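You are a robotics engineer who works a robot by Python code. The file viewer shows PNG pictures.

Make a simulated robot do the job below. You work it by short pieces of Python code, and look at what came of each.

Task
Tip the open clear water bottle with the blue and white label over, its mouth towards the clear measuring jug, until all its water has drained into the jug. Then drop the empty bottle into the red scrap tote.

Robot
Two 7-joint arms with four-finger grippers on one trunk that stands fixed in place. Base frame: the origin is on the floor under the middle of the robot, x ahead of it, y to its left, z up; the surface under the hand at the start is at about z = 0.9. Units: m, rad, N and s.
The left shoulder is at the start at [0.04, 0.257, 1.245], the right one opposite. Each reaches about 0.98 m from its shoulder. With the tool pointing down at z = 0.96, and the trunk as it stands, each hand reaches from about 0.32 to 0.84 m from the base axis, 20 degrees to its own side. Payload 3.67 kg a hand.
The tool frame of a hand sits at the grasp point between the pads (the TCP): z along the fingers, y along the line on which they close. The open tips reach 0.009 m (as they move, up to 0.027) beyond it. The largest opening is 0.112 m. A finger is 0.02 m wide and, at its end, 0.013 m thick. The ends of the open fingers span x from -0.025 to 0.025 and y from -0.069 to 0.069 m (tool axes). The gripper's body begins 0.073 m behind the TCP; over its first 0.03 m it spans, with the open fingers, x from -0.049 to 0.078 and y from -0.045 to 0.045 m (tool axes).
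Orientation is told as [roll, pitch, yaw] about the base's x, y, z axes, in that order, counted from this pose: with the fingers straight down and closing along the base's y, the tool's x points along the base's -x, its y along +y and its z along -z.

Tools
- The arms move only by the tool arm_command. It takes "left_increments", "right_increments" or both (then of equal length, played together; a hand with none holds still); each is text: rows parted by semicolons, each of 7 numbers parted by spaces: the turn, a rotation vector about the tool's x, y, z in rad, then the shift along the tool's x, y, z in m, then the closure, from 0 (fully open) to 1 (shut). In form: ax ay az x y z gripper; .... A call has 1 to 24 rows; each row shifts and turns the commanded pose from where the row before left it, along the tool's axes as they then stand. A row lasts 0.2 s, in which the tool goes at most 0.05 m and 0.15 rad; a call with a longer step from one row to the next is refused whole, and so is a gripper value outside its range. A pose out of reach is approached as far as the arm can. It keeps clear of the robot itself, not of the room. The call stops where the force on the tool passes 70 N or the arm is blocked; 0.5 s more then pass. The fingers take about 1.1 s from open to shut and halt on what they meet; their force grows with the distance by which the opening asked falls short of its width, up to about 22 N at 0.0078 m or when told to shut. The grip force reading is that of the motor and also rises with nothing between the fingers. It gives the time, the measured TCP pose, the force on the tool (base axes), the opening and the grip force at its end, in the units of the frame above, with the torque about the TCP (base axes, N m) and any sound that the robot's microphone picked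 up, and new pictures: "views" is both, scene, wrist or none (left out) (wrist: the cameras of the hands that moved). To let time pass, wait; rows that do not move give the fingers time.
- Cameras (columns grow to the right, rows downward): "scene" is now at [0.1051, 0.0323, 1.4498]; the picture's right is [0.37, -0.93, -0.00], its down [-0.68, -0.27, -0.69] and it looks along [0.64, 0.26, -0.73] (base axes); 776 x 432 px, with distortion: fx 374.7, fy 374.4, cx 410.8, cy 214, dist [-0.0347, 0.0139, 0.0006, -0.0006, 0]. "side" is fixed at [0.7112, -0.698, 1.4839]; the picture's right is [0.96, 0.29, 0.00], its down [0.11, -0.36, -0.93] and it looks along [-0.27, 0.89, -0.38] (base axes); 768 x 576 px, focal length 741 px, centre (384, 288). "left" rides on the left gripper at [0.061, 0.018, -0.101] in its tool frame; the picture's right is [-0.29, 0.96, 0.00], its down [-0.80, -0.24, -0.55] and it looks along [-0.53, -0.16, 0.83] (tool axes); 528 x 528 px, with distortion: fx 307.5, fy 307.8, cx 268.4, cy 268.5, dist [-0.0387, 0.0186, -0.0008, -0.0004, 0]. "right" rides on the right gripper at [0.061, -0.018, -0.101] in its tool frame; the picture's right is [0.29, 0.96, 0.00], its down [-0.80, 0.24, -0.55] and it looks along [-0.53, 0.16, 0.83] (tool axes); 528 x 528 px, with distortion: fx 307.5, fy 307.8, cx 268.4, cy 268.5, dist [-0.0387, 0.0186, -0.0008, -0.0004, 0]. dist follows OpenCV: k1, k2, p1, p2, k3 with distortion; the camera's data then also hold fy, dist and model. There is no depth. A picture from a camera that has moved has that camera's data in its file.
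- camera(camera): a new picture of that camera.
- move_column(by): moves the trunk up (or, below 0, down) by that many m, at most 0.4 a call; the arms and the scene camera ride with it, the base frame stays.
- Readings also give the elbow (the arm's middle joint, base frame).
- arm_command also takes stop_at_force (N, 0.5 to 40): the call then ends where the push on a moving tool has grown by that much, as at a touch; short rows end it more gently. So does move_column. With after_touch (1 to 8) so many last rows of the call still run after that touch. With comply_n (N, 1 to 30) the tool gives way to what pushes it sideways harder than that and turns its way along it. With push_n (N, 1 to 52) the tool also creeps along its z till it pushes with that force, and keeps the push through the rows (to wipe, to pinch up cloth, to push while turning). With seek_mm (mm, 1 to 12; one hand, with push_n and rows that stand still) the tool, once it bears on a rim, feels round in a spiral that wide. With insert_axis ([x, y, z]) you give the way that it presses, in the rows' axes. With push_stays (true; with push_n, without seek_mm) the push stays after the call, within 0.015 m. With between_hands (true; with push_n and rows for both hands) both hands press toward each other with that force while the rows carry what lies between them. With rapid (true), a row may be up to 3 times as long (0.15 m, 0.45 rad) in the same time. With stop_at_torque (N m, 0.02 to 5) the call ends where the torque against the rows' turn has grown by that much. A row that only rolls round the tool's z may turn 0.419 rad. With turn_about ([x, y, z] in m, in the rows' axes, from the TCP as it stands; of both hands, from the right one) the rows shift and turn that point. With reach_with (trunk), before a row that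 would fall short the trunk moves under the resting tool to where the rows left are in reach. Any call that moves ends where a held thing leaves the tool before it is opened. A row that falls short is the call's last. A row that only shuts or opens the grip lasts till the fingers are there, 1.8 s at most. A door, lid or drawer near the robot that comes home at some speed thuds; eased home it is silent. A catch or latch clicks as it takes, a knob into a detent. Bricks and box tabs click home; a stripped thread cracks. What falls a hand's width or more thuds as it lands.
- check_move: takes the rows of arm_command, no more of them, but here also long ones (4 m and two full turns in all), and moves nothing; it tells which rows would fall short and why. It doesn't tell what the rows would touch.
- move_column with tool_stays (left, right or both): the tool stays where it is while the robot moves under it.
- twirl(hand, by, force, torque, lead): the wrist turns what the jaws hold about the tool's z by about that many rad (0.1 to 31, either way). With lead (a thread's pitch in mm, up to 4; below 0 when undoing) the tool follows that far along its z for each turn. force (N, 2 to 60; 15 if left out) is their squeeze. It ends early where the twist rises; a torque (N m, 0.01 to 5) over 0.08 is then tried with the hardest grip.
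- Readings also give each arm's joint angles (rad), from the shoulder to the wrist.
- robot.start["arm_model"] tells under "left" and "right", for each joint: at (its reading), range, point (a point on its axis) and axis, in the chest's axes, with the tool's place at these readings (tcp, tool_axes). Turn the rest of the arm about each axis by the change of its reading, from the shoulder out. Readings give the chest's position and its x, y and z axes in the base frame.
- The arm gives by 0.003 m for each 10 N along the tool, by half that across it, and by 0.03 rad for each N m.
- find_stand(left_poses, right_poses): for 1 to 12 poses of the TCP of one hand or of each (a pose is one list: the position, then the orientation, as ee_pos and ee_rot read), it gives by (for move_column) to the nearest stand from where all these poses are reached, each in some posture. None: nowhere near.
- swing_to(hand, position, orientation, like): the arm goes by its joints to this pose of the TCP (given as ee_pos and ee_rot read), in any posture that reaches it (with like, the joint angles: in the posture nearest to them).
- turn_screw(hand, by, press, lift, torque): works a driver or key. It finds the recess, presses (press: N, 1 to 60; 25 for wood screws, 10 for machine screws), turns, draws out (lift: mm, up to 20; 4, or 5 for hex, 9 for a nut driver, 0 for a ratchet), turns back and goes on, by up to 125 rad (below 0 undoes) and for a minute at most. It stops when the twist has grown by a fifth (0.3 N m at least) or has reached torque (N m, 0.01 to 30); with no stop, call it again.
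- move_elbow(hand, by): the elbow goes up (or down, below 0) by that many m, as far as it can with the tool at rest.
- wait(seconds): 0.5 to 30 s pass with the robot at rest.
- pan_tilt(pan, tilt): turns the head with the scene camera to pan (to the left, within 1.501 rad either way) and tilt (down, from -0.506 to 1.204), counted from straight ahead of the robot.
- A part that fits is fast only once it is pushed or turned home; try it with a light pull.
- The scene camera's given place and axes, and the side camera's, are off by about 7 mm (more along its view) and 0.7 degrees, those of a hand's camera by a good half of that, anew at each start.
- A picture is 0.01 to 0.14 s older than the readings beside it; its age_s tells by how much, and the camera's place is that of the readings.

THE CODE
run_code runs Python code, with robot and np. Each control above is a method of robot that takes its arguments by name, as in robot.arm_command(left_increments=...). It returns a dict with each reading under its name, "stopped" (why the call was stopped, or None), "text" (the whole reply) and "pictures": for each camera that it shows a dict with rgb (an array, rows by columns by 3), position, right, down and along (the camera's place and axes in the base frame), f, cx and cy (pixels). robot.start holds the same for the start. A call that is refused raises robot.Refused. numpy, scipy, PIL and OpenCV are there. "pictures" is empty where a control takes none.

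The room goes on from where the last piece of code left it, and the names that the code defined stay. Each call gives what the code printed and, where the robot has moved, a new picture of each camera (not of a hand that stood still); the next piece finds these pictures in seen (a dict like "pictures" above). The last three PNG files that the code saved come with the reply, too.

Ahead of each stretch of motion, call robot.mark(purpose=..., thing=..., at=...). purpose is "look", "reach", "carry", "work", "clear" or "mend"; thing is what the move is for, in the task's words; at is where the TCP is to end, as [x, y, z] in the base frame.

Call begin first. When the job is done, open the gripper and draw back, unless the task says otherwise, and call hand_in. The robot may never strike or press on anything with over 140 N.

Request:
begin()

```text
The code runs in /workdir/runs/start0.
clock: 0.0
left_ee_pos: [0.4319, 0.2657, 1.344]
left_ee_rot: [-0.001, 0.001, -0.001]
left_wrist_force: [-0.1, -0.9, 0.2]
left_torque: [-0.01, -0.02, -0.01]
left_grip_width: 0.1119
left_grip_force: 0.0
left_joint angles: [-0.187, 2.325, 0.716, 1.85, 2.409, -1.702, 0.691]
left_elbow: [0.1147, 0.4983, 1.4927]
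right_ee_pos: [0.4734, -0.184, 1.3792]
right_ee_rot: [0.001, 0.001, 0.002]
right_wrist_force: [0.4, 0.0, 0.0]
right_torque: [-0.01, 0.0, 0.01]
right_grip_width: 0.1119
right_grip_force: 0.0
right_joint angles: [2.227, 0.75, -1.518, 1.635, -1.019, 2.011, -2.117]
right_elbow: [0.263, -0.4753, 1.4125]
trunk travel left (down, up): [-0.366, 0.148]
chest position: [0.0043, -0.0002, 1.2431]
chest axes: [[1.0, 0.0, -0.0038], [0.0, 1.0, -0.0003], [0.0038, 0.0003, 1.0]]
head pan, tilt: [0.38, 0.812]
at 0 s; pictures: scene, right, left, side
```

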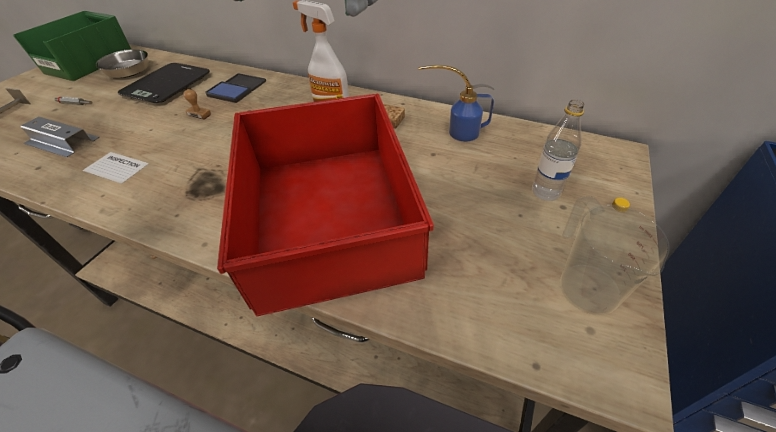

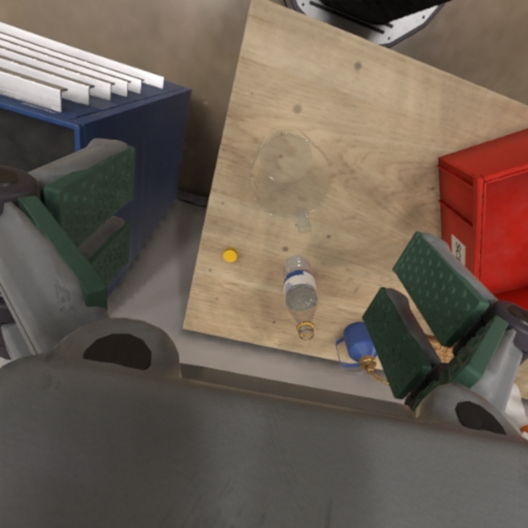

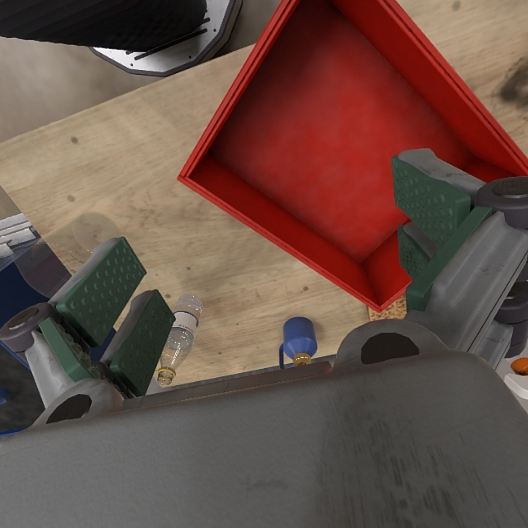

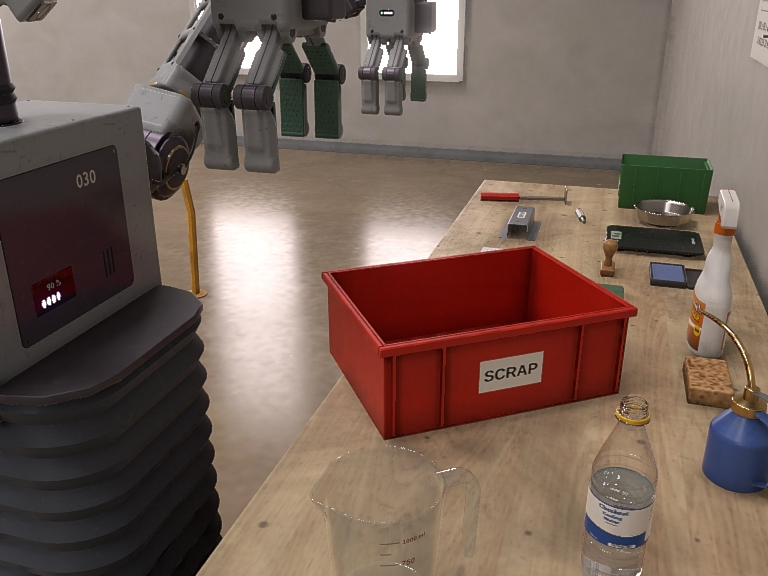

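```python
import numpy as np, cv2
from PIL import Image
print(robot.start.keys())
P=robot.start['pictures']
for k,v in P.items():
    print(k,{a:(b if a!='rgb' else b.shape) for a,b in v.items()})
print(robot.start['arm_model'])
def crop(pic,box,s,name):
    im=Image.fromarray(pic['rgb']).crop(box)
    im=im.resize((im.width*s,im.height*s),Image.BICUBIC); im.save(name)
crop(P['scene'],(500,80,700,330),5,'a.png')
crop(P['side'],(290,370,768,576),3,'b.png')
crop(P['right'],(210,110,390,360),5,'c.png')
```

```text
dict_keys(['stopped', 'text', 'clock', 'left_ee_pos', 'left_ee_rot', 'left_wrist_force', 'left_torque', 'left_grip_width', 'left_grip_force', 'left_joint angles', 'left_elbow', 'right_ee_pos', 'right_ee_rot', 'right_wrist_force', 'right_torque', 'right_grip_width', 'right_grip_force', 'right_joint angles', 'right_elbow', 'trunk travel left (down, up)', 'chest position', 'chest axes', 'head pan, tilt', 'pictures', 'arm_model'])
scene {'position': array([0.1051, 0.0323, 1.4498]), 'right': array([ 0.3721, -0.9282, -0.0011]), 'down': array([-0.6754, -0.2699, -0.6863]), 'along': array([ 0.6367,  0.2561, -0.7273]), 'f': 374.7, 'cx': 410.8, 'cy': 214.0, 'fy': 374.4, 'dist': array([-0.0347,  0.0139,  0.0006, -0.0006,  0.    ]), 'model': 'radial', 'age_s': 0.09, 'rgb': (432, 776, 3)}
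right {'position': array([ 0.4112, -0.2014,  1.4797]), 'right': array([-0.2888,  0.9574, -0.0012]), 'down': array([0.7967, 0.2409, 0.5542]), 'along': array([ 0.5309,  0.1591, -0.8323]), 'f': 307.5, 'cx': 268.4, 'cy': 268.5, 'fy': 307.8, 'dist': array([-0.0387,  0.0186, -0.0008, -0.0004,  0.    ]), 'model': 'radial', 'age_s': 0.086, 'rgb': (528, 528, 3)}
left {'position': array([0.3723, 0.2822, 1.4453]), 'right': array([ 2.863e-01,  9.581e-01, -8.000e-04]), 'down': array([ 0.7973, -0.2378,  0.5547]), 'along': array([ 0.5313, -0.1594, -0.8321]), 'f': 307.5, 'cx': 268.4, 'cy': 268.5, 'fy': 307.8, 'dist': array([-0.0387,  0.0186, -0.0008, -0.0004,  0.    ]), 'model': 'radial', 'age_s': 0.091, 'rgb': (528, 528, 3)}
side {'position': array([ 0.7112, -0.698 ,  1.4839]), 'right': array([0.956 , 0.2933, 0.    ]), 'down': array([ 0.1104, -0.3599, -0.9264]), 'along': array([-0.2717,  0.8857, -0.3764]), 'f': 741.3, 'cx': 384.0, 'cy': 288.0, 'age_s': 0.118, 'rgb': (576, 768, 3)}
{'left': {'at': [-0.18605, 2.32443, 0.71558, 1.8497, 2.40786, -1.70117, 0.69167], 'range': [[-1.15192, 2.96706], [-0.40143, 2.56563], [-2.56563, 2.56563], [0.03491, 2.51327], [-2.86234, 2.86234], [-2.00713, 2.00713], [-3.00197, 3.00197]], 'point': [[0.0353, 0.1807, 0.0011], [0.0353, 0.2562, 0.0011], [0.0484, 0.333, 0.0721], [0.1057, 0.4979, 0.2485], [0.2145, 0.4357, 0.2897], [0.4217, 0.2639, 0.3265], [0.4221, 0.2639, 0.2715]], 'axis': [[0.0, -1.0, -0.0003], [0.9834, 0.0001, -0.1813], [-0.1241, -0.729, -0.6732], [0.5454, 0.5167, -0.66], [-0.7628, 0.6323, -0.1352], [-0.6377, -0.7703, -0.0046], [-0.0071, -0.0001, 1.0]], 'slides': [False, False, False, False, False, False, False], 'tcp': [0.4233, 0.2639, 0.105], 'tool_axes': [[-1.0, -0.0001, -0.0071], [-0.0001, 1.0, 0.0001], [0.0071, 0.0001, -1.0]]}, 'right': {'at':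 [2.22791, 0.75014, -1.51896, 1.63468, -1.01997, 2.01079, -2.11796], 'range': [[-1.15192, 2.96706], [-0.40143, 2.56563], [-2.56563, 2.56563], [0.03491, 2.51327], [-2.86234, 2.86234], [-2.00713, 2.00713], [-3.00197, 3.00197]], 'point': [[0.0353, -0.1814, 0.001], [0.0353, -0.2569, 0.001], [0.0962, -0.3288, 0.0483], [0.2547, -0.473, 0.1736], [0.3342, -0.3947, 0.2439], [0.4613, -0.1848, 0.3605], [0.4616, -0.1848, 0.3055]], 'axis': [[0.0, -1.0, -0.0003], [0.6138, 0.0002, -0.7895], [0.5775, -0.6819, 0.4488], [-0.6408, -0.0381, 0.7668], [0.4679, 0.7725, 0.4293], [-0.8541, 0.5201, -0.0052], [0.0065, 0.0005, -1.0]], 'slides': [False, False, False, False, False, False, False], 'tcp': [0.4627, -0.1847, 0.139], 'tool_axes': [[-1.0, -0.0001, -0.0065], [-0.0001, 1.0, 0.0005], [0.0065, 0.0005, -1.0]]}}
at 0 s; pictures: a.png, b.png, c.png
```

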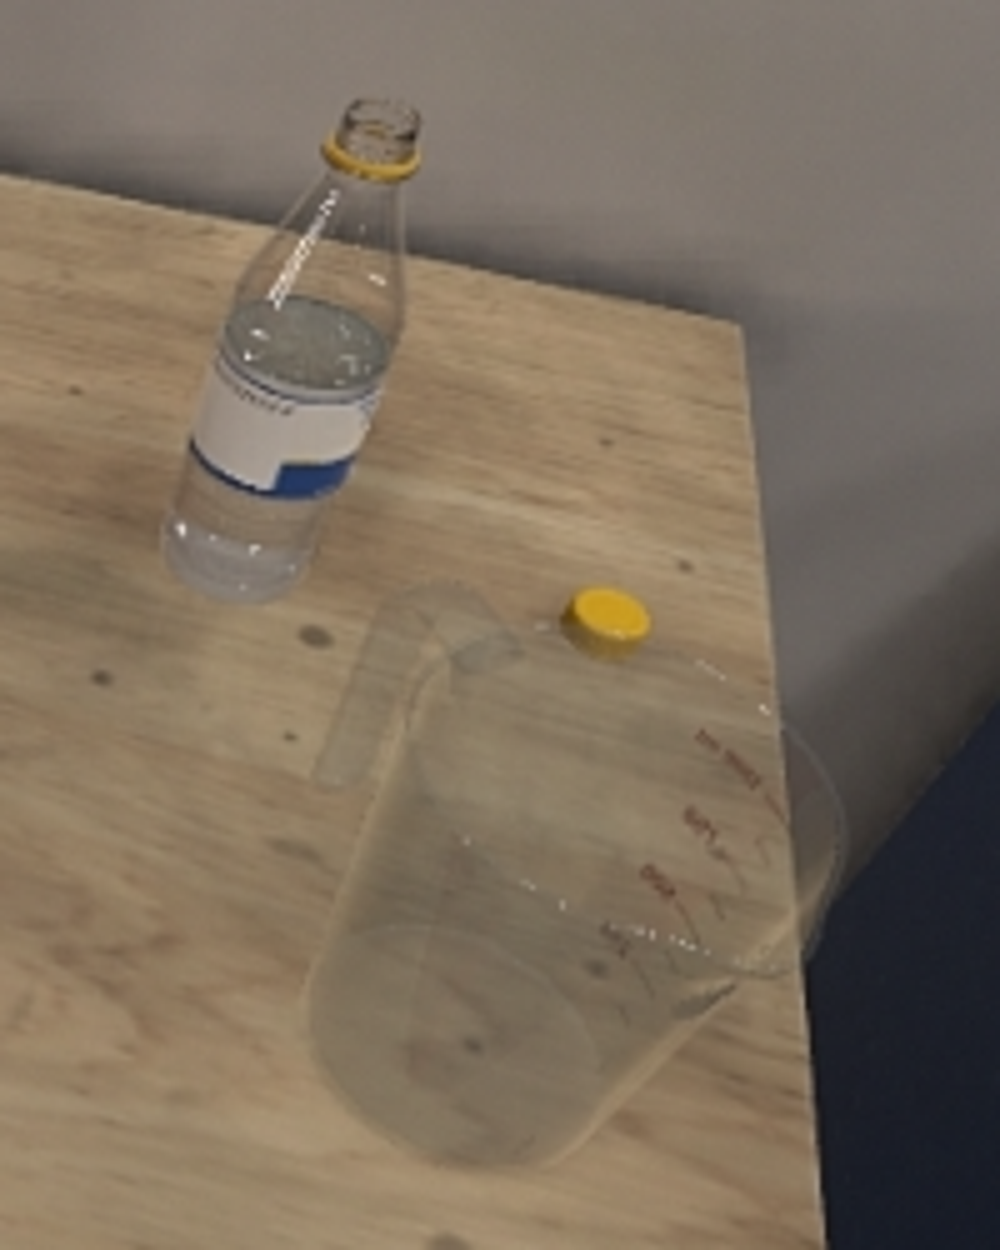

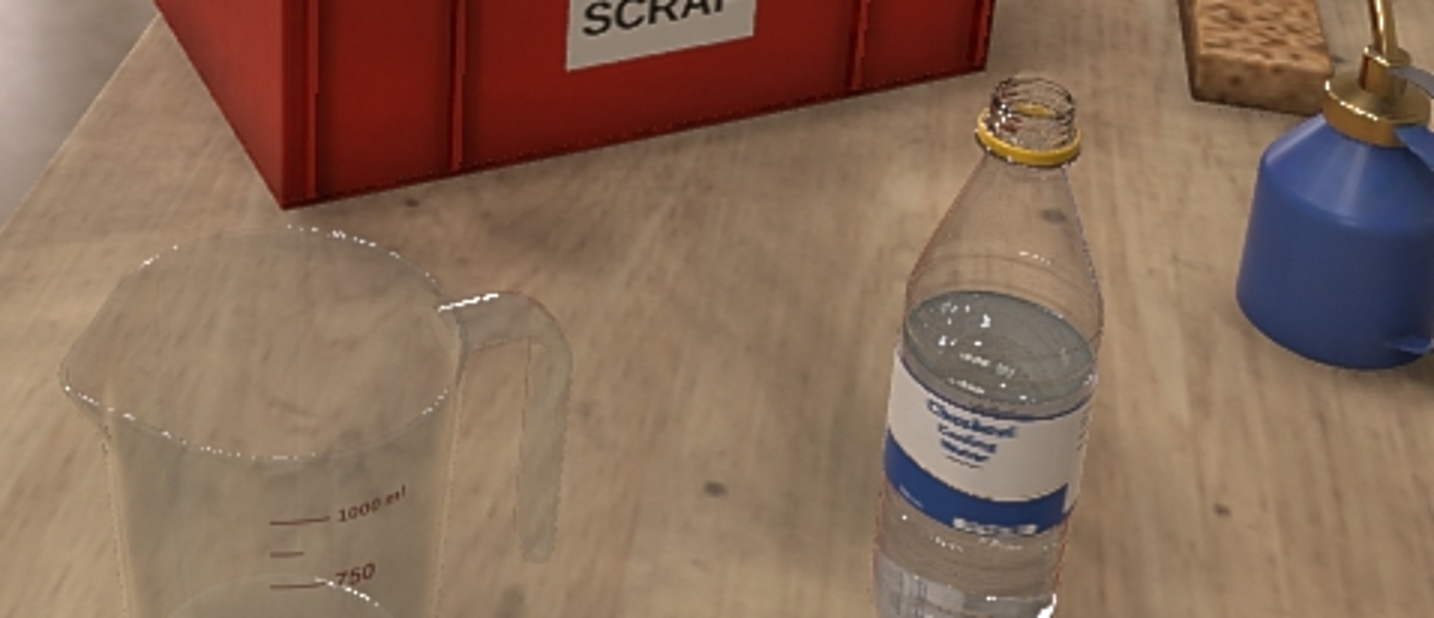

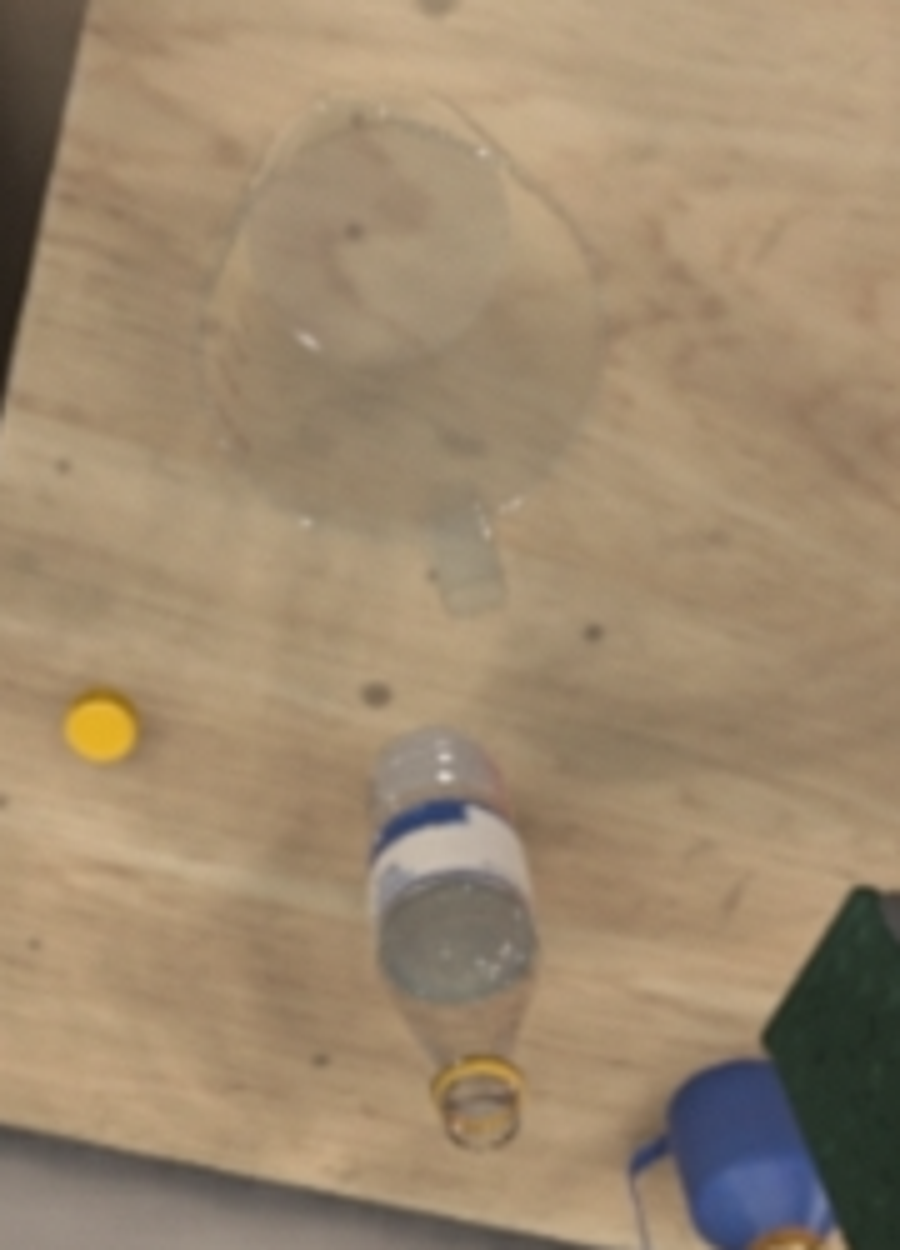

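```python
def ray(pic,u,v):
    fx=pic['f']; fy=pic.get('fy',fx)
    if 'dist' in pic:
        K=np.array([[fx,0,pic['cx']],[0,fy,pic['cy']],[0,0,1.]])
        x,y=cv2.undistortPoints(np.array([[[u,v]]],float),K,np.array(pic['dist'],float))[0,0]
    else:
        x,y=(u-pic['cx'])/fx,(v-pic['cy'])/fy
    d=x*np.array(pic['right'])+y*np.array(pic['down'])+np.array(pic['along'])
    return np.array(pic['position']),d/np.linalg.norm(d)
def proj(pic,X):
    X=np.atleast_2d(X)-np.array(pic['position'])
    c=np.stack([X@pic['right'],X@pic['down'],X@pic['along']],1)
    fx=pic['f']; fy=pic.get('fy',fx)
    K=np.array([[fx,0,pic['cx']],[0,fy,pic['cy']],[0,0,1.]])
    p,_=cv2.projectPoints(c,np.zeros(3),np.zeros(3),K,np.array(pic.get('dist',np.zeros(5)),float))
    return p[:,0]
def tri(obs):
    A=np.zeros((3,3));b=np.zeros(3);R=[]
    for pic,u,v in obs:
        o,d=ray(pic,u,v);M=np.eye(3)-np.outer(d,d);A+=M;b+=M@o;R.append((o,M))
    X=np.linalg.solve(A,b)
    return X.round(4),[round(float(np.linalg.norm(M@(X-o))),4) for o,M in R]
def onz(pic,u,v,z):
    o,d=ray(pic,u,v);return (o+d*(z-o[2])/d[2]).round(4)
S,D,Rr,L=P['scene'],P['side'],P['right'],P['left']
sa=lambda u,v:(S,500+u/5-.5,80+v/5-.5)
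sb=lambda u,v:(D,290+u/3-.5,370+v/3-.5)
sc=lambda u,v:(Rr,210+u/5-.5,110+v/5-.5)
print('mouth',tri([sa(383,118),sb(1034,95),sc(481,1122),(L,164,381)]))
print('ring',tri([sa(371,157),sb(1029,135),sc(478,1090)]))
print('water',tri([sa(305,345),sb(998,350),sc(456,940)]))
print('knot1',tri([sa(316,636),sb(715,489),sc(376,694)]))
print('knot2',tri([sa(101,678),sc(593,633)]))
print('cap',tri([sa(610,612),sc(101,730)]))
print('jug handle',tri([sa(490,652),sb(452,310),sc(455,510)]))
print('jug rim c',tri([sa(628,800),sb(275,343),sc(402,340)]))
print('jug base',tri([sa(455,1045),sc(378,240)]))
print('tote FR',tri([(S,433,226),(D,382,349),(Rr,439,158),(L,179,178)]))
print('tote FR2',tri([(S,433,226),(D,382,349),(L,179,178)]))
print('tote FL',tri([(S,219,266),(D,322,273)]))
print('tote BR',tri([(S,379,94),(D,637,309),(L,380,310)]))
print('tote BL',tri([(S,235,112),(D,534,247)]))
print('table corner',tri([(S,648,145),(Rr,184,329)]))
print('oilcan top',tri([(S,468,92),(D,749,394)]))
```

```text
mouth (array([ 0.7611, -0.0243,  1.1078]), [0.0065, 0.0011, 0.0063, 0.0024])
ring (array([ 0.7615, -0.0233,  1.0911]), [0.0051, 0.0019, 0.0063])
water (array([ 0.7621, -0.0237,  1.0068]), [0.0057, 0.0015, 0.0061])
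knot1 (array([ 0.6798, -0.0652,  0.9507]), [0.0172, 0.0101, 0.0224])
knot2 (array([0.6755, 0.0167, 0.8851]), [0.0051, 0.0051])
cap (array([ 0.7779, -0.1769,  0.8995]), [0.0066, 0.0066])
jug handle (array([ 0.5835, -0.0925,  1.0324]), [0.0054, 0.0016, 0.0068])
jug rim c (array([ 0.5342, -0.1297,  1.036 ]), [0.0025, 0.0007, 0.0028])
jug base (array([ 0.5416, -0.1287,  0.8929]), [0.0026, 0.0026])
tote FR (array([0.4554, 0.1181, 1.0282]), [0.0219, 0.021, 0.0465, 0.0109])
tote FR2 (array([0.4542, 0.1352, 1.0431]), [0.0032, 0.0013, 0.004])
tote FL (array([0.276 , 0.3737, 1.0443]), [0.0021, 0.0021])
tote BR (array([0.772 , 0.3706, 1.0408]), [0.0035, 0.0032, 0.0039])
tote BL (array([0.5963, 0.6171, 1.0409]), [0.0001, 0.0001])
table corner (array([ 1.0548, -0.2459,  0.8782]), [0.0044, 0.0044])
oilcan top (array([0.91  , 0.2105, 1.0096]), [0.0019, 0.0019])
at 0 s; pictures: none, as the robot has not moved
```

```python
def avg(cam,n=5):
    ps=[robot.camera(camera=cam)['pictures'][cam] for _ in range(n)]
    p=dict(ps[-1]);p['rgb']=np.mean([q['rgb'].astype(float) for q in ps],0).round().astype(np.uint8);return p
S,D,Rr,L=[avg(c,4) for c in ('scene','side','right','left')]
def ortho(pic,z,x0=0.25,x1=1.1,y0=-0.3,y1=0.45,res=0.001):
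    xs=np.arange(x1,x0,-res);ys=np.arange(y1,y0,-res)
    X,Y=np.meshgrid(xs,ys,indexing='ij')
    p=proj(pic,np.stack([X.ravel(),Y.ravel(),np.full(X.size,z)],1)).reshape(*X.shape,2).astype(np.float32)
    return cv2.remap(pic['rgb'],p[...,0],p[...,1],cv2.INTER_CUBIC)
O=[ortho(p,0.9) for p in (S,D,Rr,L)]
Image.fromarray(np.vstack([np.hstack(O[:2]),np.hstack(O[2:])])).save('a.png')
```

```text
at 0 s; pictures: a.png
```

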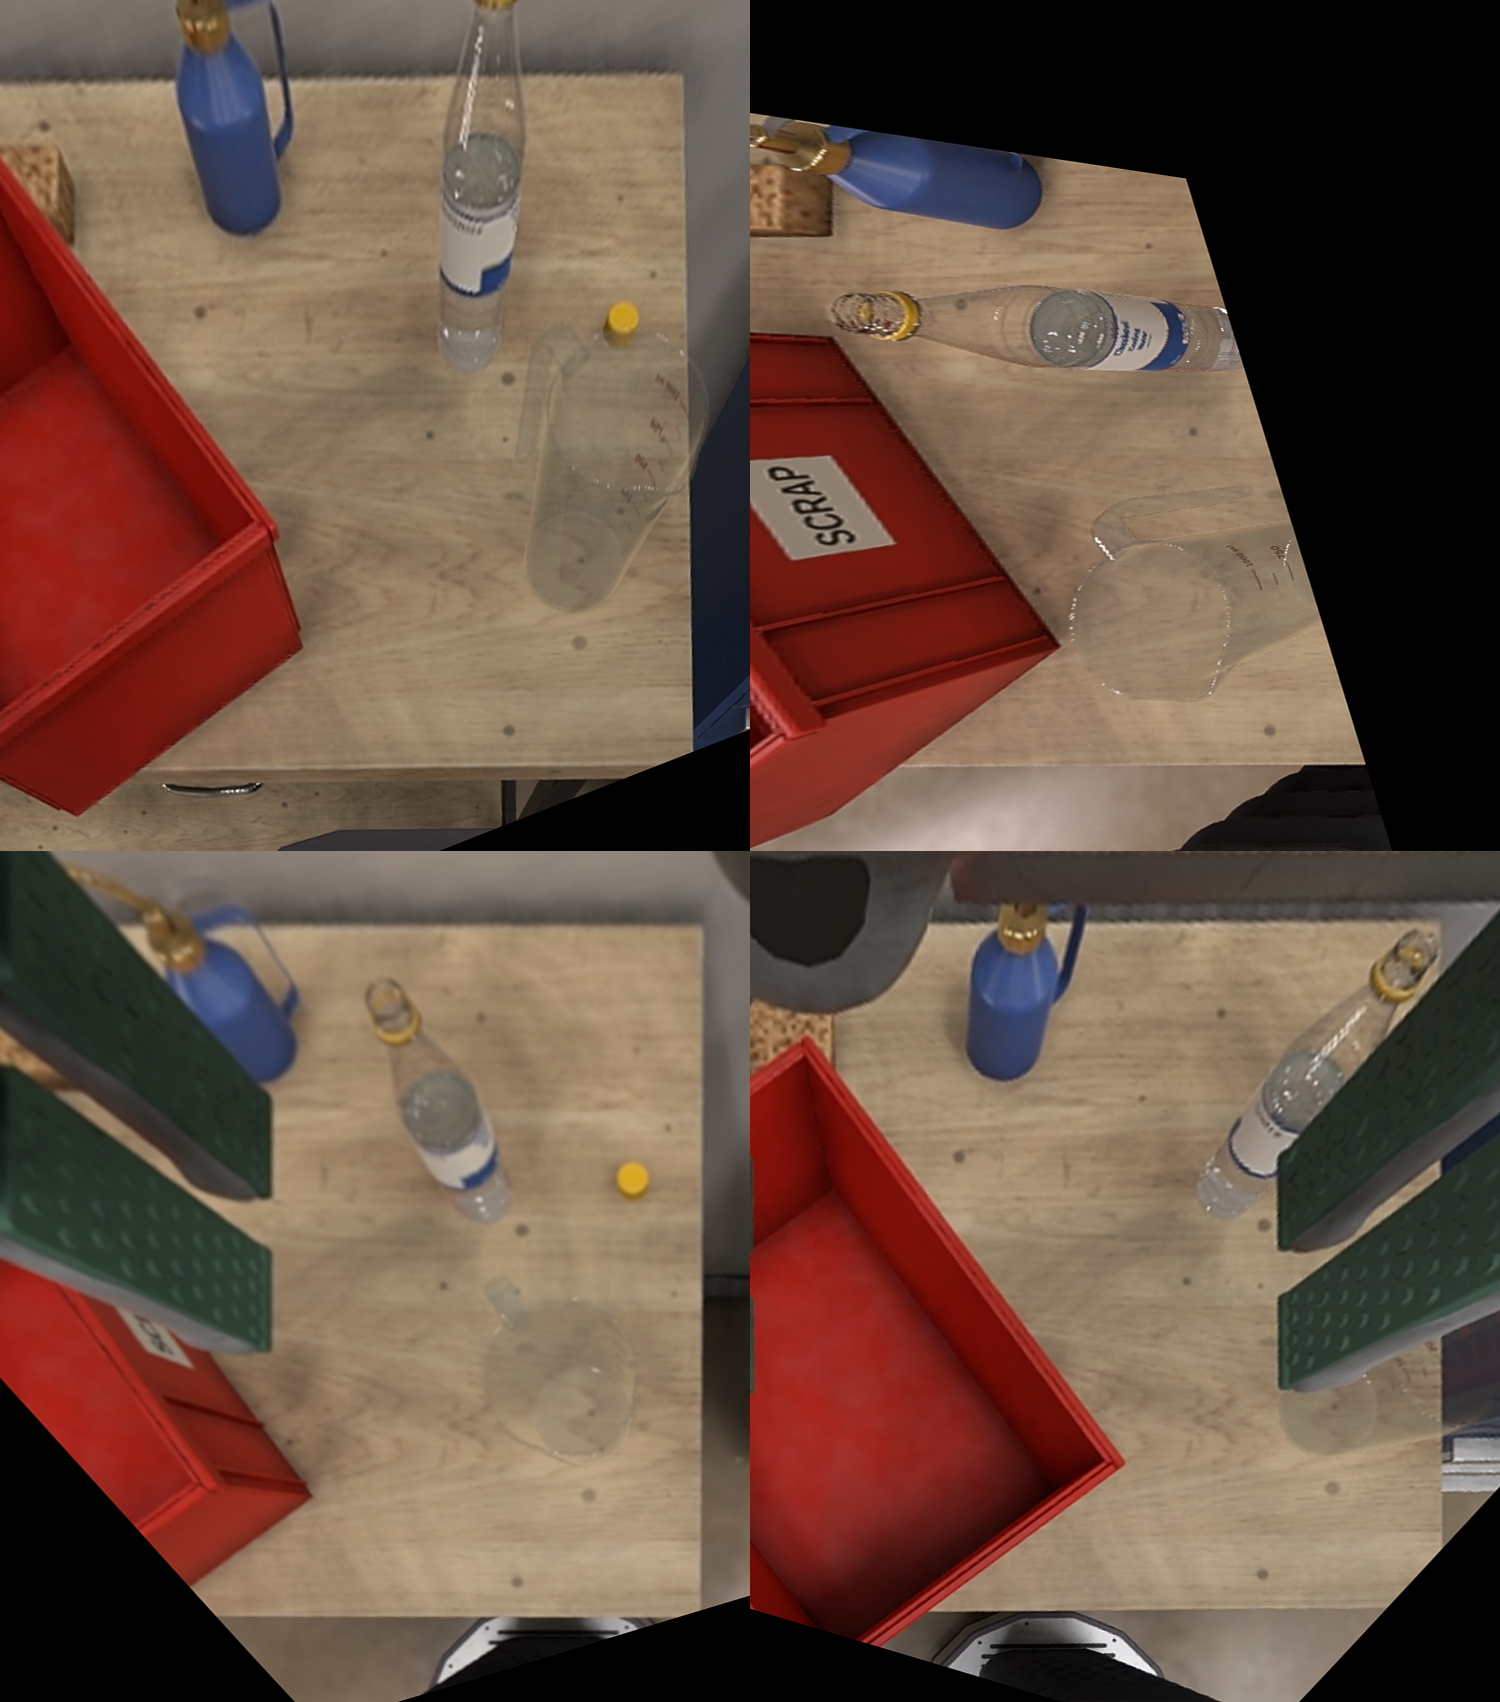

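```python
from scipy.optimize import least_squares
from scipy.spatial.transform import Rotation as Rot
cams={'S':S,'D':D,'R':Rr,'L':L}
F={'S':dict(A=(200,313),B=(430,435),C=(508,379),D=(509,731),E=(580,643),F=(385,254),G=(653,274),H=(621,198),T=(302,647)),
'D':dict(A=(212,304),B=(443,432),D=(520,731),F=(398,246),T=(310,646)),
'R':dict(B=(443,435),C=(521,379),D=(517,731),E=(589,644),G=(668,277),H=(637,199),I=(481,166),T=(312,645)),
'L':dict(A=(209,306),B=(436,430),C=(514,374),D=(512,723),E=(583,637),F=(392,248),I=(471,163))}
obs=[]
for c in F:
    for k,(u,v) in F[c].items():
        obs.append((c,k,proj(cams[c],[1.1-v*.001,.45-u*.001,.9])[0]))
free={'mouth':[('S',sa(383,118)[1:]),('D',sb(1034,95)[1:]),('R',sc(481,1122)[1:])],
'ring':[('S',sa(371,157)[1:]),('D',sb(1029,135)[1:]),('R',sc(478,1090)[1:])],
'water':[('S',sa(305,345)[1:]),('D',sb(998,350)[1:]),('R',sc(456,940)[1:])],
'FR':[('S',(433,226)),('D',(382,349)),('L',(179,178))],'FL':[('S',(219,266)),('D',(322,273))],'BR':[('S',(379,94)),('D',(637,309)),('L',(380,310))],'BL':[('S',(235,112)),('D',(534,247))]}
keys=sorted({k for _,k,_ in obs}); fk=list(free)
def adj(pic,p):
    q=dict(pic);R=Rot.from_rotvec(p[3:]).as_matrix()
    q['position']=np.array(pic['position'])+p[:3]
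    for a in('right','down','along'):q[a]=R@np.array(pic[a])
    return q
x0=[0]*24+[.9]
for k in keys:
    c,_,uv=[o for o in obs if o[1]==k][0];x0+=list(onz(cams[c],*uv,.9)[:2])
for k in fk: x0+=list(tri([(cams[c],*uv) for c,uv in free[k]])[0])
def res(x):
    C={c:adj(cams[c],x[6*i:6*i+6]) for i,c in enumerate(cams)};r=[]
    for i,c in enumerate(cams):
        s=1 if c in 'SD' else .55
        r+=list(x[6*i:6*i+3]/(.005*s))+list(x[6*i+3:6*i+6]/(.008*s))
    for c,k,uv in obs:
        j=25+2*keys.index(k);r+=list((proj(C[c],[x[j],x[j+1],x[24]])[0]-uv)/.6)
    for n,k in enumerate(fk):
        j=25+2*len(keys)+3*n
        for c,uv in free[k]: r+=list((proj(C[c],x[j:j+3])[0]-uv)/1.2)
    return np.array(r)
sol=least_squares(res,np.array(x0,float));x=sol.x
cov=np.linalg.inv(sol.jac.T@sol.jac);sd=np.sqrt(np.diag(cov))
print(sol.cost,x[:24].reshape(4,6).round(4),'table',x[24],sd[24])
for n,k in enumerate(fk):
    j=25+2*len(keys)+3*n;print(k,x[j:j+3].round(4),sd[j:j+3].round(4))
CP={c:x[6*i:6*i+6] for i,c in enumerate(cams)}
C={c:adj(cams[c],CP[c]) for c in cams}
def enh(pic,box,s,name,curves=[],g=2.5):
    im=np.array(Image.fromarray(pic['rgb']).crop(box).resize(((box[2]-box[0])*s,(box[3]-box[1])*s),Image.BICUBIC)).astype(float)
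    m=np.median(im.reshape(-1,3),0);im=np.clip((im-m)*g+(128 if g!=1 else m),0,255).astype(np.uint8).copy()
    for cu in curves:
        p=(proj(pic,cu)-box[:2]+.5)*s
        for q in p: cv2.circle(im,(int(q[0]),int(q[1])),1,(0,255,0),-1)
    Image.fromarray(im).save(name);return im
def circ(c,r,n=48):
    t=np.linspace(0,2*np.pi,n,endpoint=False);return np.stack([c[0]+r*np.cos(t),c[1]+r*np.sin(t),np.full(n,c[2])],1)
cur=[circ([.534,-.128,1.04],.058),circ([.534,-.128,.9],.046)]
enh(C['S'],(540,180,690,330),6,'a.png',cur);enh(C['D'],(290,420,500,576),5,'b.png',cur);enh(C['R'],(230,110,350,250),7,'c.png',cur);
```

```text
10.620661273744819 [[-0.0008 -0.0031 -0.0039 -0.0033 -0.0036 -0.0101]
 [ 0.0015  0.0028 -0.0055 -0.0027 -0.0011 -0.0019]
 [ 0.0021 -0.0007 -0.0003 -0.0019 -0.0029  0.0031]
 [-0.0023  0.0008  0.0031  0.001   0.0009 -0.0043]] table 0.891995118597699 0.004010881293259217
mouth [ 0.763  -0.0296  1.1054] [0.0032 0.0027 0.0031]
ring [ 0.7632 -0.0296  1.0903] [0.0032 0.0027 0.0032]
water [ 0.7636 -0.0302  1.0063] [0.0033 0.0028 0.0037]
FR [0.457  0.1307 1.0371] [0.0024 0.0025 0.0035]
FL [0.282  0.3706 1.0374] [0.0029 0.0047 0.0046]
BR [0.7777 0.367  1.0355] [0.004  0.0039 0.0038]
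BL [0.6019 0.6069 1.0364] [0.0041 0.0066 0.0047]
at 0 s; pictures: a.png, b.png, c.png
```

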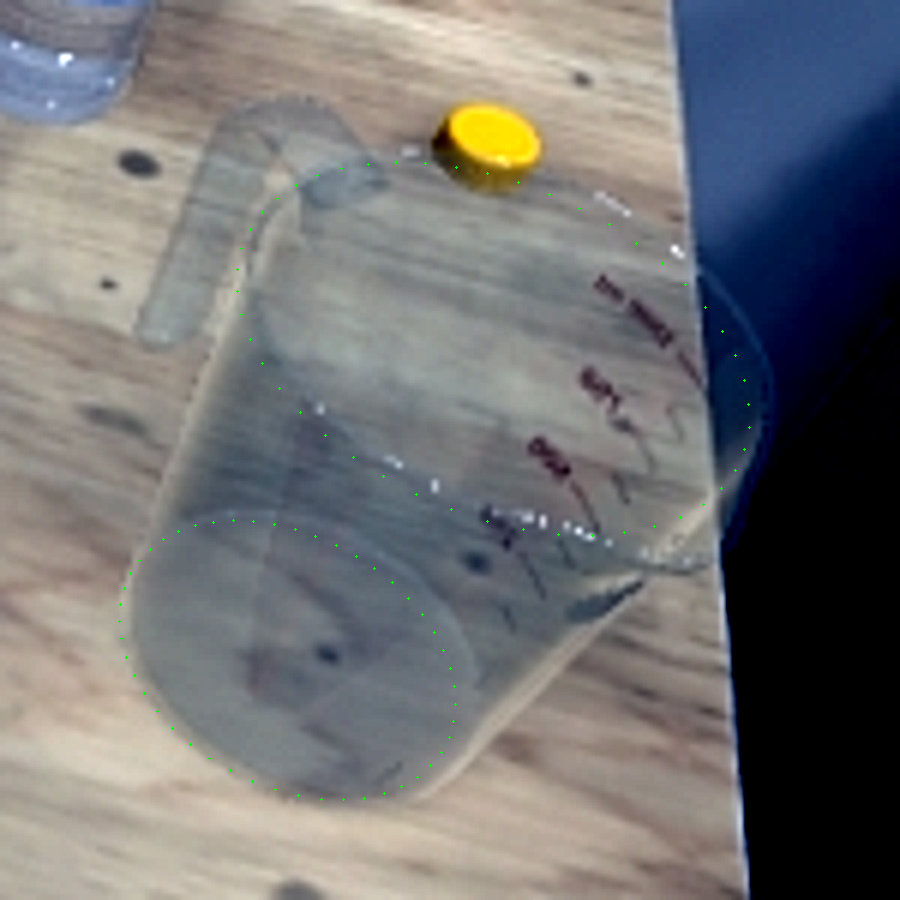

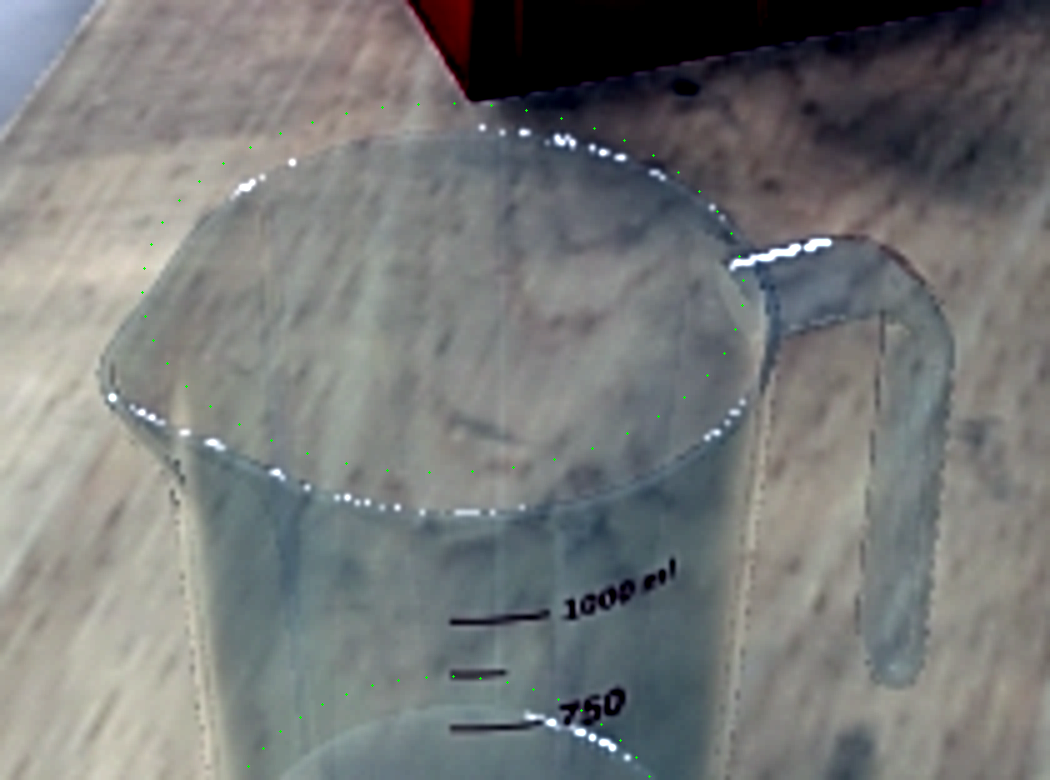

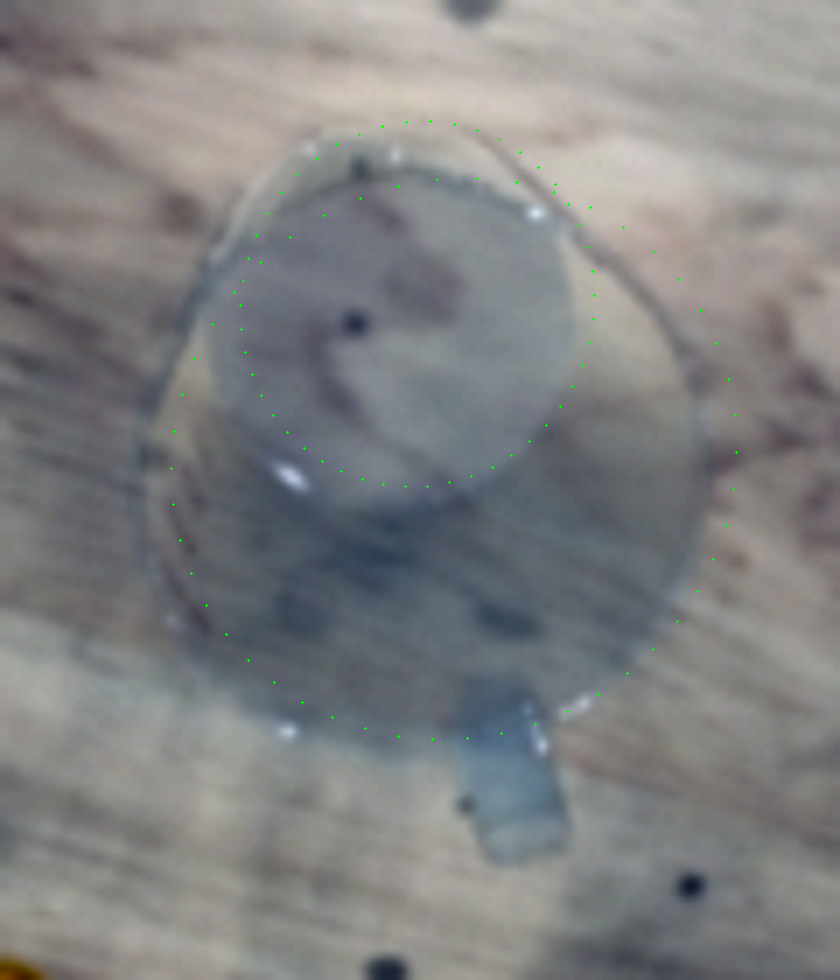

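```python
pts={'S':[(540+u/6-.5,180+v/6-.5) for u,v in [(412,151),(612,203),(677,250),(772,390),(320,408),(392,461),(434,485),(252,290),(740,310)]],
'D':[(290+u/5-.5,420+v/5-.5) for u,v in [(292,162),(483,128),(565,140),(657,174),(712,207),(775,310),(735,412),(712,435),(522,508),(465,513),(397,508),(345,497)]],
'R':[(230+u/7-.5,110+v/7-.5) for u,v in [(288,731),(575,707),(708,470),(690,355),(140,480),(173,621),(420,755)]]}
def r2(p): return [np.linalg.norm(onz_(C[c],u,v,p[2])[:2]-p[:2])-p[3] for c in pts for u,v in pts[c]]
def onz_(pic,u,v,z):
    o,d=ray(pic,u,v);return (o+d*(z-o[2])/d[2])
s=least_squares(r2,[.535,-.13,1.04,.058]);print(s.x.round(4),np.round(s.fun,4));JUG=s.x
B=np.array([.7633,-.0298]);
# silhouette points in side
for u,v in [(992,95),(1076,98),(977,135),(1082,140),(985,165),(1070,170),(950,215),(1085,225),(910,280),(1101,290),(903,330),(1100,350),(892,380),(1091,410),(885,460),(1076,500),(874,550),(1064,570),(874,600)]:
    o,d=ray(C['D'],*sb(u,v)[1:]);t=((B-o[:2])@d[:2])/(d[:2]@d[:2]);X=o+t*d
    print((u,v),round(X[2],4),round(np.linalg.norm(X[:2]-B),4))
cur=[circ([*B,z],r) for z,r in [(1.1054,.0125),(1.02,.032),(1.0,.031),(.955,.031),(.91,.031),(.892,.025)]]
enh(C['S'],(510,85,610,215),8,'a.png',cur,1.5);enh(C['D'],(560,380,690,576),5,'b.png',cur,1.5);
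```

```text
[ 0.5401 -0.1335  1.0382  0.0591] [ 0.0012  0.0013 -0.0001 -0.      0.0004 -0.0008 -0.0006  0.0009  0.0011
 -0.0004 -0.     -0.0007 -0.0013 -0.0006  0.0002 -0.0001  0.     -0.0001
  0.0003  0.0002  0.     -0.0001 -0.0001  0.0007  0.0016 -0.0014 -0.0008
 -0.0008]
(992, 95) 1.1028 0.0131
(1076, 98) 1.1072 0.0123
(977, 135) 1.0871 0.016
(1082, 140) 1.0925 0.016
(985, 165) 1.0764 0.0122
(1070, 170) 1.0806 0.0139
(950, 215) 1.0551 0.021
(1085, 225) 1.0615 0.021
(910, 280) 1.0271 0.031
(1101, 290) 1.0386 0.029
(903, 330) 1.0065 0.0312
(1100, 350) 1.0156 0.0318
(892, 380) 0.9852 0.0327
(1091, 410) 0.9912 0.0321
(885, 460) 0.951 0.0317
(1076, 500) 0.9533 0.0322
(874, 550) 0.9108 0.0315
(1064, 570) 0.9228 0.0322
(874, 600) 0.8884 0.0293
at 0 s; pictures: a.png, b.png
```

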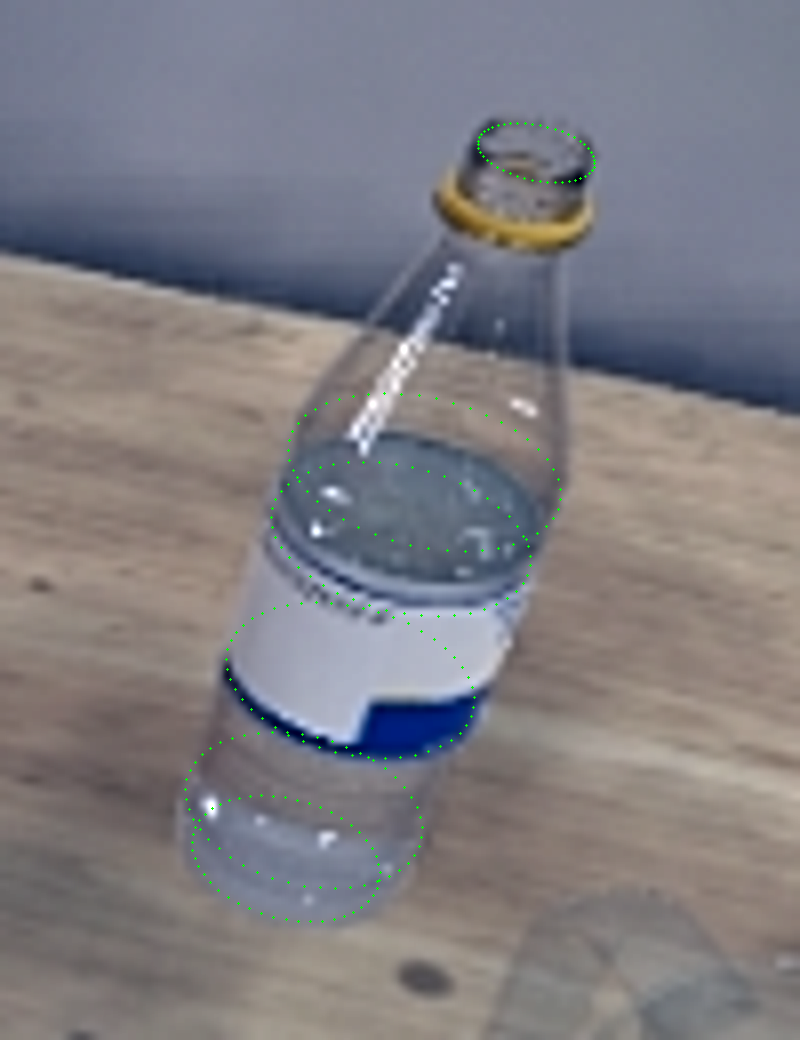

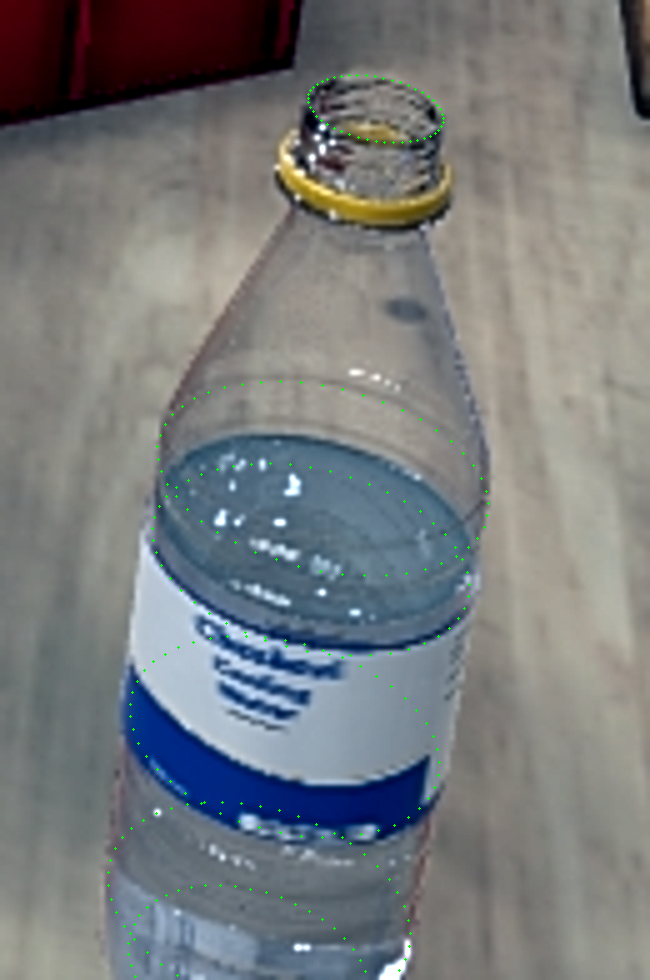

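```python
b=onz(C['R'],190,91,0.0);o,d=ray(C['R'],80,125);t=((b[:2]-o[:2])@d[:2])/(d[:2]@d[:2]);print('cabinet',b,o+t*d)
print('wall foot',onz(C['R'],195,200,0.0), 'oil can',onz(C['S'],464,133,.9))
AM=robot.start['arm_model']['right']
chest=np.array(robot.start['chest position']);CA=np.array(robot.start['chest axes']).T
lo,hi=np.array(AM['range']).T
def fk(q,chest=chest):
    R=np.eye(3);t=np.zeros(3);pts=[]
    for i in range(7):
        p=np.array(AM['point'][i]);a=np.array(AM['axis'][i]);a=a/np.linalg.norm(a)
        pts.append(chest+CA@(R@p+t))
        Ri=Rot.from_rotvec(a*(q[i]-AM['at'][i])).as_matrix()
        t=R@(p-Ri@p)+t;R=R@Ri
    return chest+CA@(R@np.array(AM['tcp'])+t),CA@R@np.array(AM['tool_axes']).T,np.array(pts)
R0=np.diag([-1.,1,-1])
def rpy2R(r):return Rot.from_euler('xyz',r).as_matrix()@R0
def R2rpy(R):return Rot.from_matrix(R@R0.T).as_euler('xyz')
def ik(p,R,q0,w=0.02):
    def f(q):
        pp,RR,_=fk(q);return np.r_[(pp-p)*10,Rot.from_matrix(RR@R.T).as_rotvec()*3,w*(q-q0)]
    s=least_squares(f,np.clip(q0,lo+.031,hi-.031),bounds=(lo+.03,hi-.03));return s.x,np.linalg.norm(s.fun[:6])
def side(h,pit,up):
    h,pit=np.radians([h,pit]);z=np.array([np.cos(h)*np.cos(pit),np.sin(h)*np.cos(pit),-np.sin(pit)])
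    y=np.array([-np.sin(h),np.cos(h),0])*(-1 if up else 1);return np.stack([np.cross(y,z),y,z],1)
q0=np.array(robot.start['right_joint angles']);p0,Rs,_=fk(q0);print(p0,Rs.round(3))
def interp(pa,Ra,pb,Rb,n):
    rv=Rot.from_matrix(Rb@Ra.T).as_rotvec();return [(pa+(pb-pa)*s,Rot.from_rotvec(rv*s).as_matrix()@Ra) for s in np.linspace(0,1,n+1)[1:]]
def follow(path,q):
    e=0
    for p,R in path:
        q,ee=ik(p,R,q);e=max(e,ee)
    return q,round(e,3)
G=np.array([*B,.98])
for up in (1,0):
  for h,pit in ((65,10),(65,25),(80,15)):
    Rg=side(h,pit,up);q,e=follow(interp(p0,Rs,G,Rg,12),q0);print(up,h,pit,'grasp',q.round(2),e,fk(q)[2][3].round(2))
    ax=np.array([np.cos(np.radians(h)),np.sin(np.radians(h)),0]);m=np.array([-ax[1],ax[0],0])
    for tilt in (40,80,110,135):
        Rt=Rot.from_rotvec(-ax*np.radians(tilt)).as_matrix()
        mouth=np.array([*JUG[:2],1.085 if tilt>50 else 1.15])-m*(.02 if tilt>50 else .08);p=mouth-Rt@np.array([0,0,.125])
        pa,Ra,_=fk(q);q,e=follow(interp(pa,Ra,p,Rt@Rg,4),q);print('    ',tilt,p.round(3),q.round(2),e,fk(q)[2][3].round(2))
```

```text
cabinet [ 0.5989 -0.4967  0.    ] [ 0.59544822 -0.49881922  0.89194297]
wall foot [ 1.0727 -0.395   0.    ] oil can [0.9003 0.1923 0.9   ]
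[ 0.46726315 -0.1845865   1.38026527] [[-1.    -0.     0.002]
 [-0.     1.     0.001]
 [-0.002  0.001 -1.   ]]
1 65 10 grasp [ 1.12  0.54 -1.37  1.12 -0.33  0.55 -1.68] 0.0 [ 0.33 -0.41  1.11]
     40 [ 0.685 -0.201  1.054] [ 0.92  1.05 -1.1   1.6  -0.4   0.53 -2.25] 0.0 [ 0.21 -0.55  1.13]
     80 [ 0.67  -0.194  1.063] [ 0.64  1.01 -0.8   1.7  -0.47  0.46 -2.96] 0.0 [ 0.18 -0.54  1.09]
     110 [ 0.665 -0.192  1.128] [ 0.36  0.64 -0.2   1.76 -1.2   0.73 -2.97] 0.0 [ 0.17 -0.46  0.99]
     135 [ 0.638 -0.179  1.173] [ 0.33  0.52 -0.07  1.97 -1.57  0.82 -2.97] 0.448 [ 0.17 -0.43  0.97]
1 65 25 grasp [ 1.33  0.56 -1.6   1.17 -0.63  0.52 -1.24] 0.0 [ 0.35 -0.41  1.17]
     40 [ 0.685 -0.201  1.054] [ 1.28  1.14 -1.5   1.76 -0.85  0.27 -1.68] 0.0 [ 0.21 -0.56  1.2 ]
     80 [ 0.67  -0.194  1.063] [ 0.64  1.09 -0.87  1.88 -1.06  0.06 -2.34] 0.001 [ 0.17 -0.56  1.11]
     110 [ 0.665 -0.192  1.128] [ 0.31  0.81 -0.36  1.9  -1.14  0.24 -2.96] 0.0 [ 0.14 -0.5   1.01]
     135 [ 0.638 -0.179  1.173] [ 0.24  0.65 -0.2   2.04 -1.57  0.33 -2.97] 0.389 [ 0.14 -0.46  0.98]
1 80 15 grasp [ 1.23  0.4  -1.46  0.8  -0.37  0.96 -1.67] 0.0 [ 0.36 -0.36  1.14]
     40 [ 0.698 -0.161  1.054] [ 1.11  0.92 -1.26  1.42 -0.45  0.75 -2.22] 0.0 [ 0.26 -0.52  1.15]
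     80 [ 0.681 -0.158  1.063] [ 0.83  0.93 -0.96  1.55 -0.45  0.64 -2.97] 0.0 [ 0.22 -0.52  1.1 ]
     110 [ 0.675 -0.157  1.128] [ 0.46  0.14  0.12  1.6  -1.56  1.27 -2.97] 0.03 [ 0.22 -0.31  0.95]
     135 [ 0.647 -0.152  1.173] [ 0.42  0.29  0.01  1.87 -1.57  1.1  -2.97] 0.749 [ 0.21 -0.36  0.95]
0 65 10 grasp [ 1.65  0.39 -2.38  1.12 -2.1  -0.71 -2.38] 0.181 [ 0.37 -0.37  1.25]
     40 [ 0.685 -0.201  1.054] [ 1.76  1.01 -2.2   1.6  -2.5  -0.58 -2.97] 0.0 [ 0.25 -0.54  1.26]
     80 [ 0.67  -0.194  1.063] [ 1.95  1.03 -2.24  1.69 -2.83 -0.42 -2.97] 1.187 [ 0.24 -0.55  1.3 ]
     110 [ 0.665 -0.192  1.128] [ 2.43  0.85 -2.54  1.85 -2.83 -0.16 -2.97] 2.107 [ 0.22 -0.51  1.41]
     135 [ 0.638 -0.179  1.173] [ 2.67  0.54 -2.54  2.18 -2.83  0.53 -2.97] 2.757 [ 0.2  -0.42  1.51]
0 65 25 grasp [ 1.81  0.31 -2.54  1.17 -2.26 -0.58 -2.11] 0.588 [ 0.38 -0.35  1.3 ]
     40 [ 0.685 -0.201  1.054] [ 1.95  1.02 -2.33  1.76 -2.49 -0.23 -2.93] 0.0 [ 0.24 -0.55  1.3 ]
     80 [ 0.67  -0.194  1.063] [ 2.04  1.06 -2.29  1.88 -2.83  0.   -2.97] 1.087 [ 0.22 -0.55  1.31]
     110 [ 0.665 -0.192  1.128] [ 2.48  0.84 -2.54  2.04 -2.83  0.3  -2.97] 1.983 [ 0.21 -0.51  1.42]
     135 [ 0.638 -0.179  1.173] [ 2.66  0.5  -2.54  2.25 -2.83  0.86 -2.97] 2.573 [ 0.21 -0.41  1.51]
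0 80 15 grasp [ 1.59  0.27 -2.4   0.8  -2.47 -1.01 -2.05] 0.737 [ 0.38 -0.33  1.23]
     40 [ 0.698 -0.161  1.054] [ 1.82  0.82 -2.3   1.42 -2.61 -0.77 -2.82] 0.0 [ 0.3  -0.5   1.29]
     80 [ 0.681 -0.158  1.063] [ 1.85  0.89 -2.18  1.51 -2.83 -0.63 -2.97] 1.151 [ 0.28 -0.51  1.29]
     110 [ 0.675 -0.157  1.128] [ 2.29  0.83 -2.42  1.69 -2.83 -0.43 -2.97] 2.234 [ 0.25 -0.5   1.39]
     135 [ 0.647 -0.152  1.173] [ 2.66  0.66 -2.54  2.03 -2.83  0.09 -2.97] 3.05 [ 0.2  -0.46  1.49]
at 0 s; pictures: none, as the robot has not moved
```

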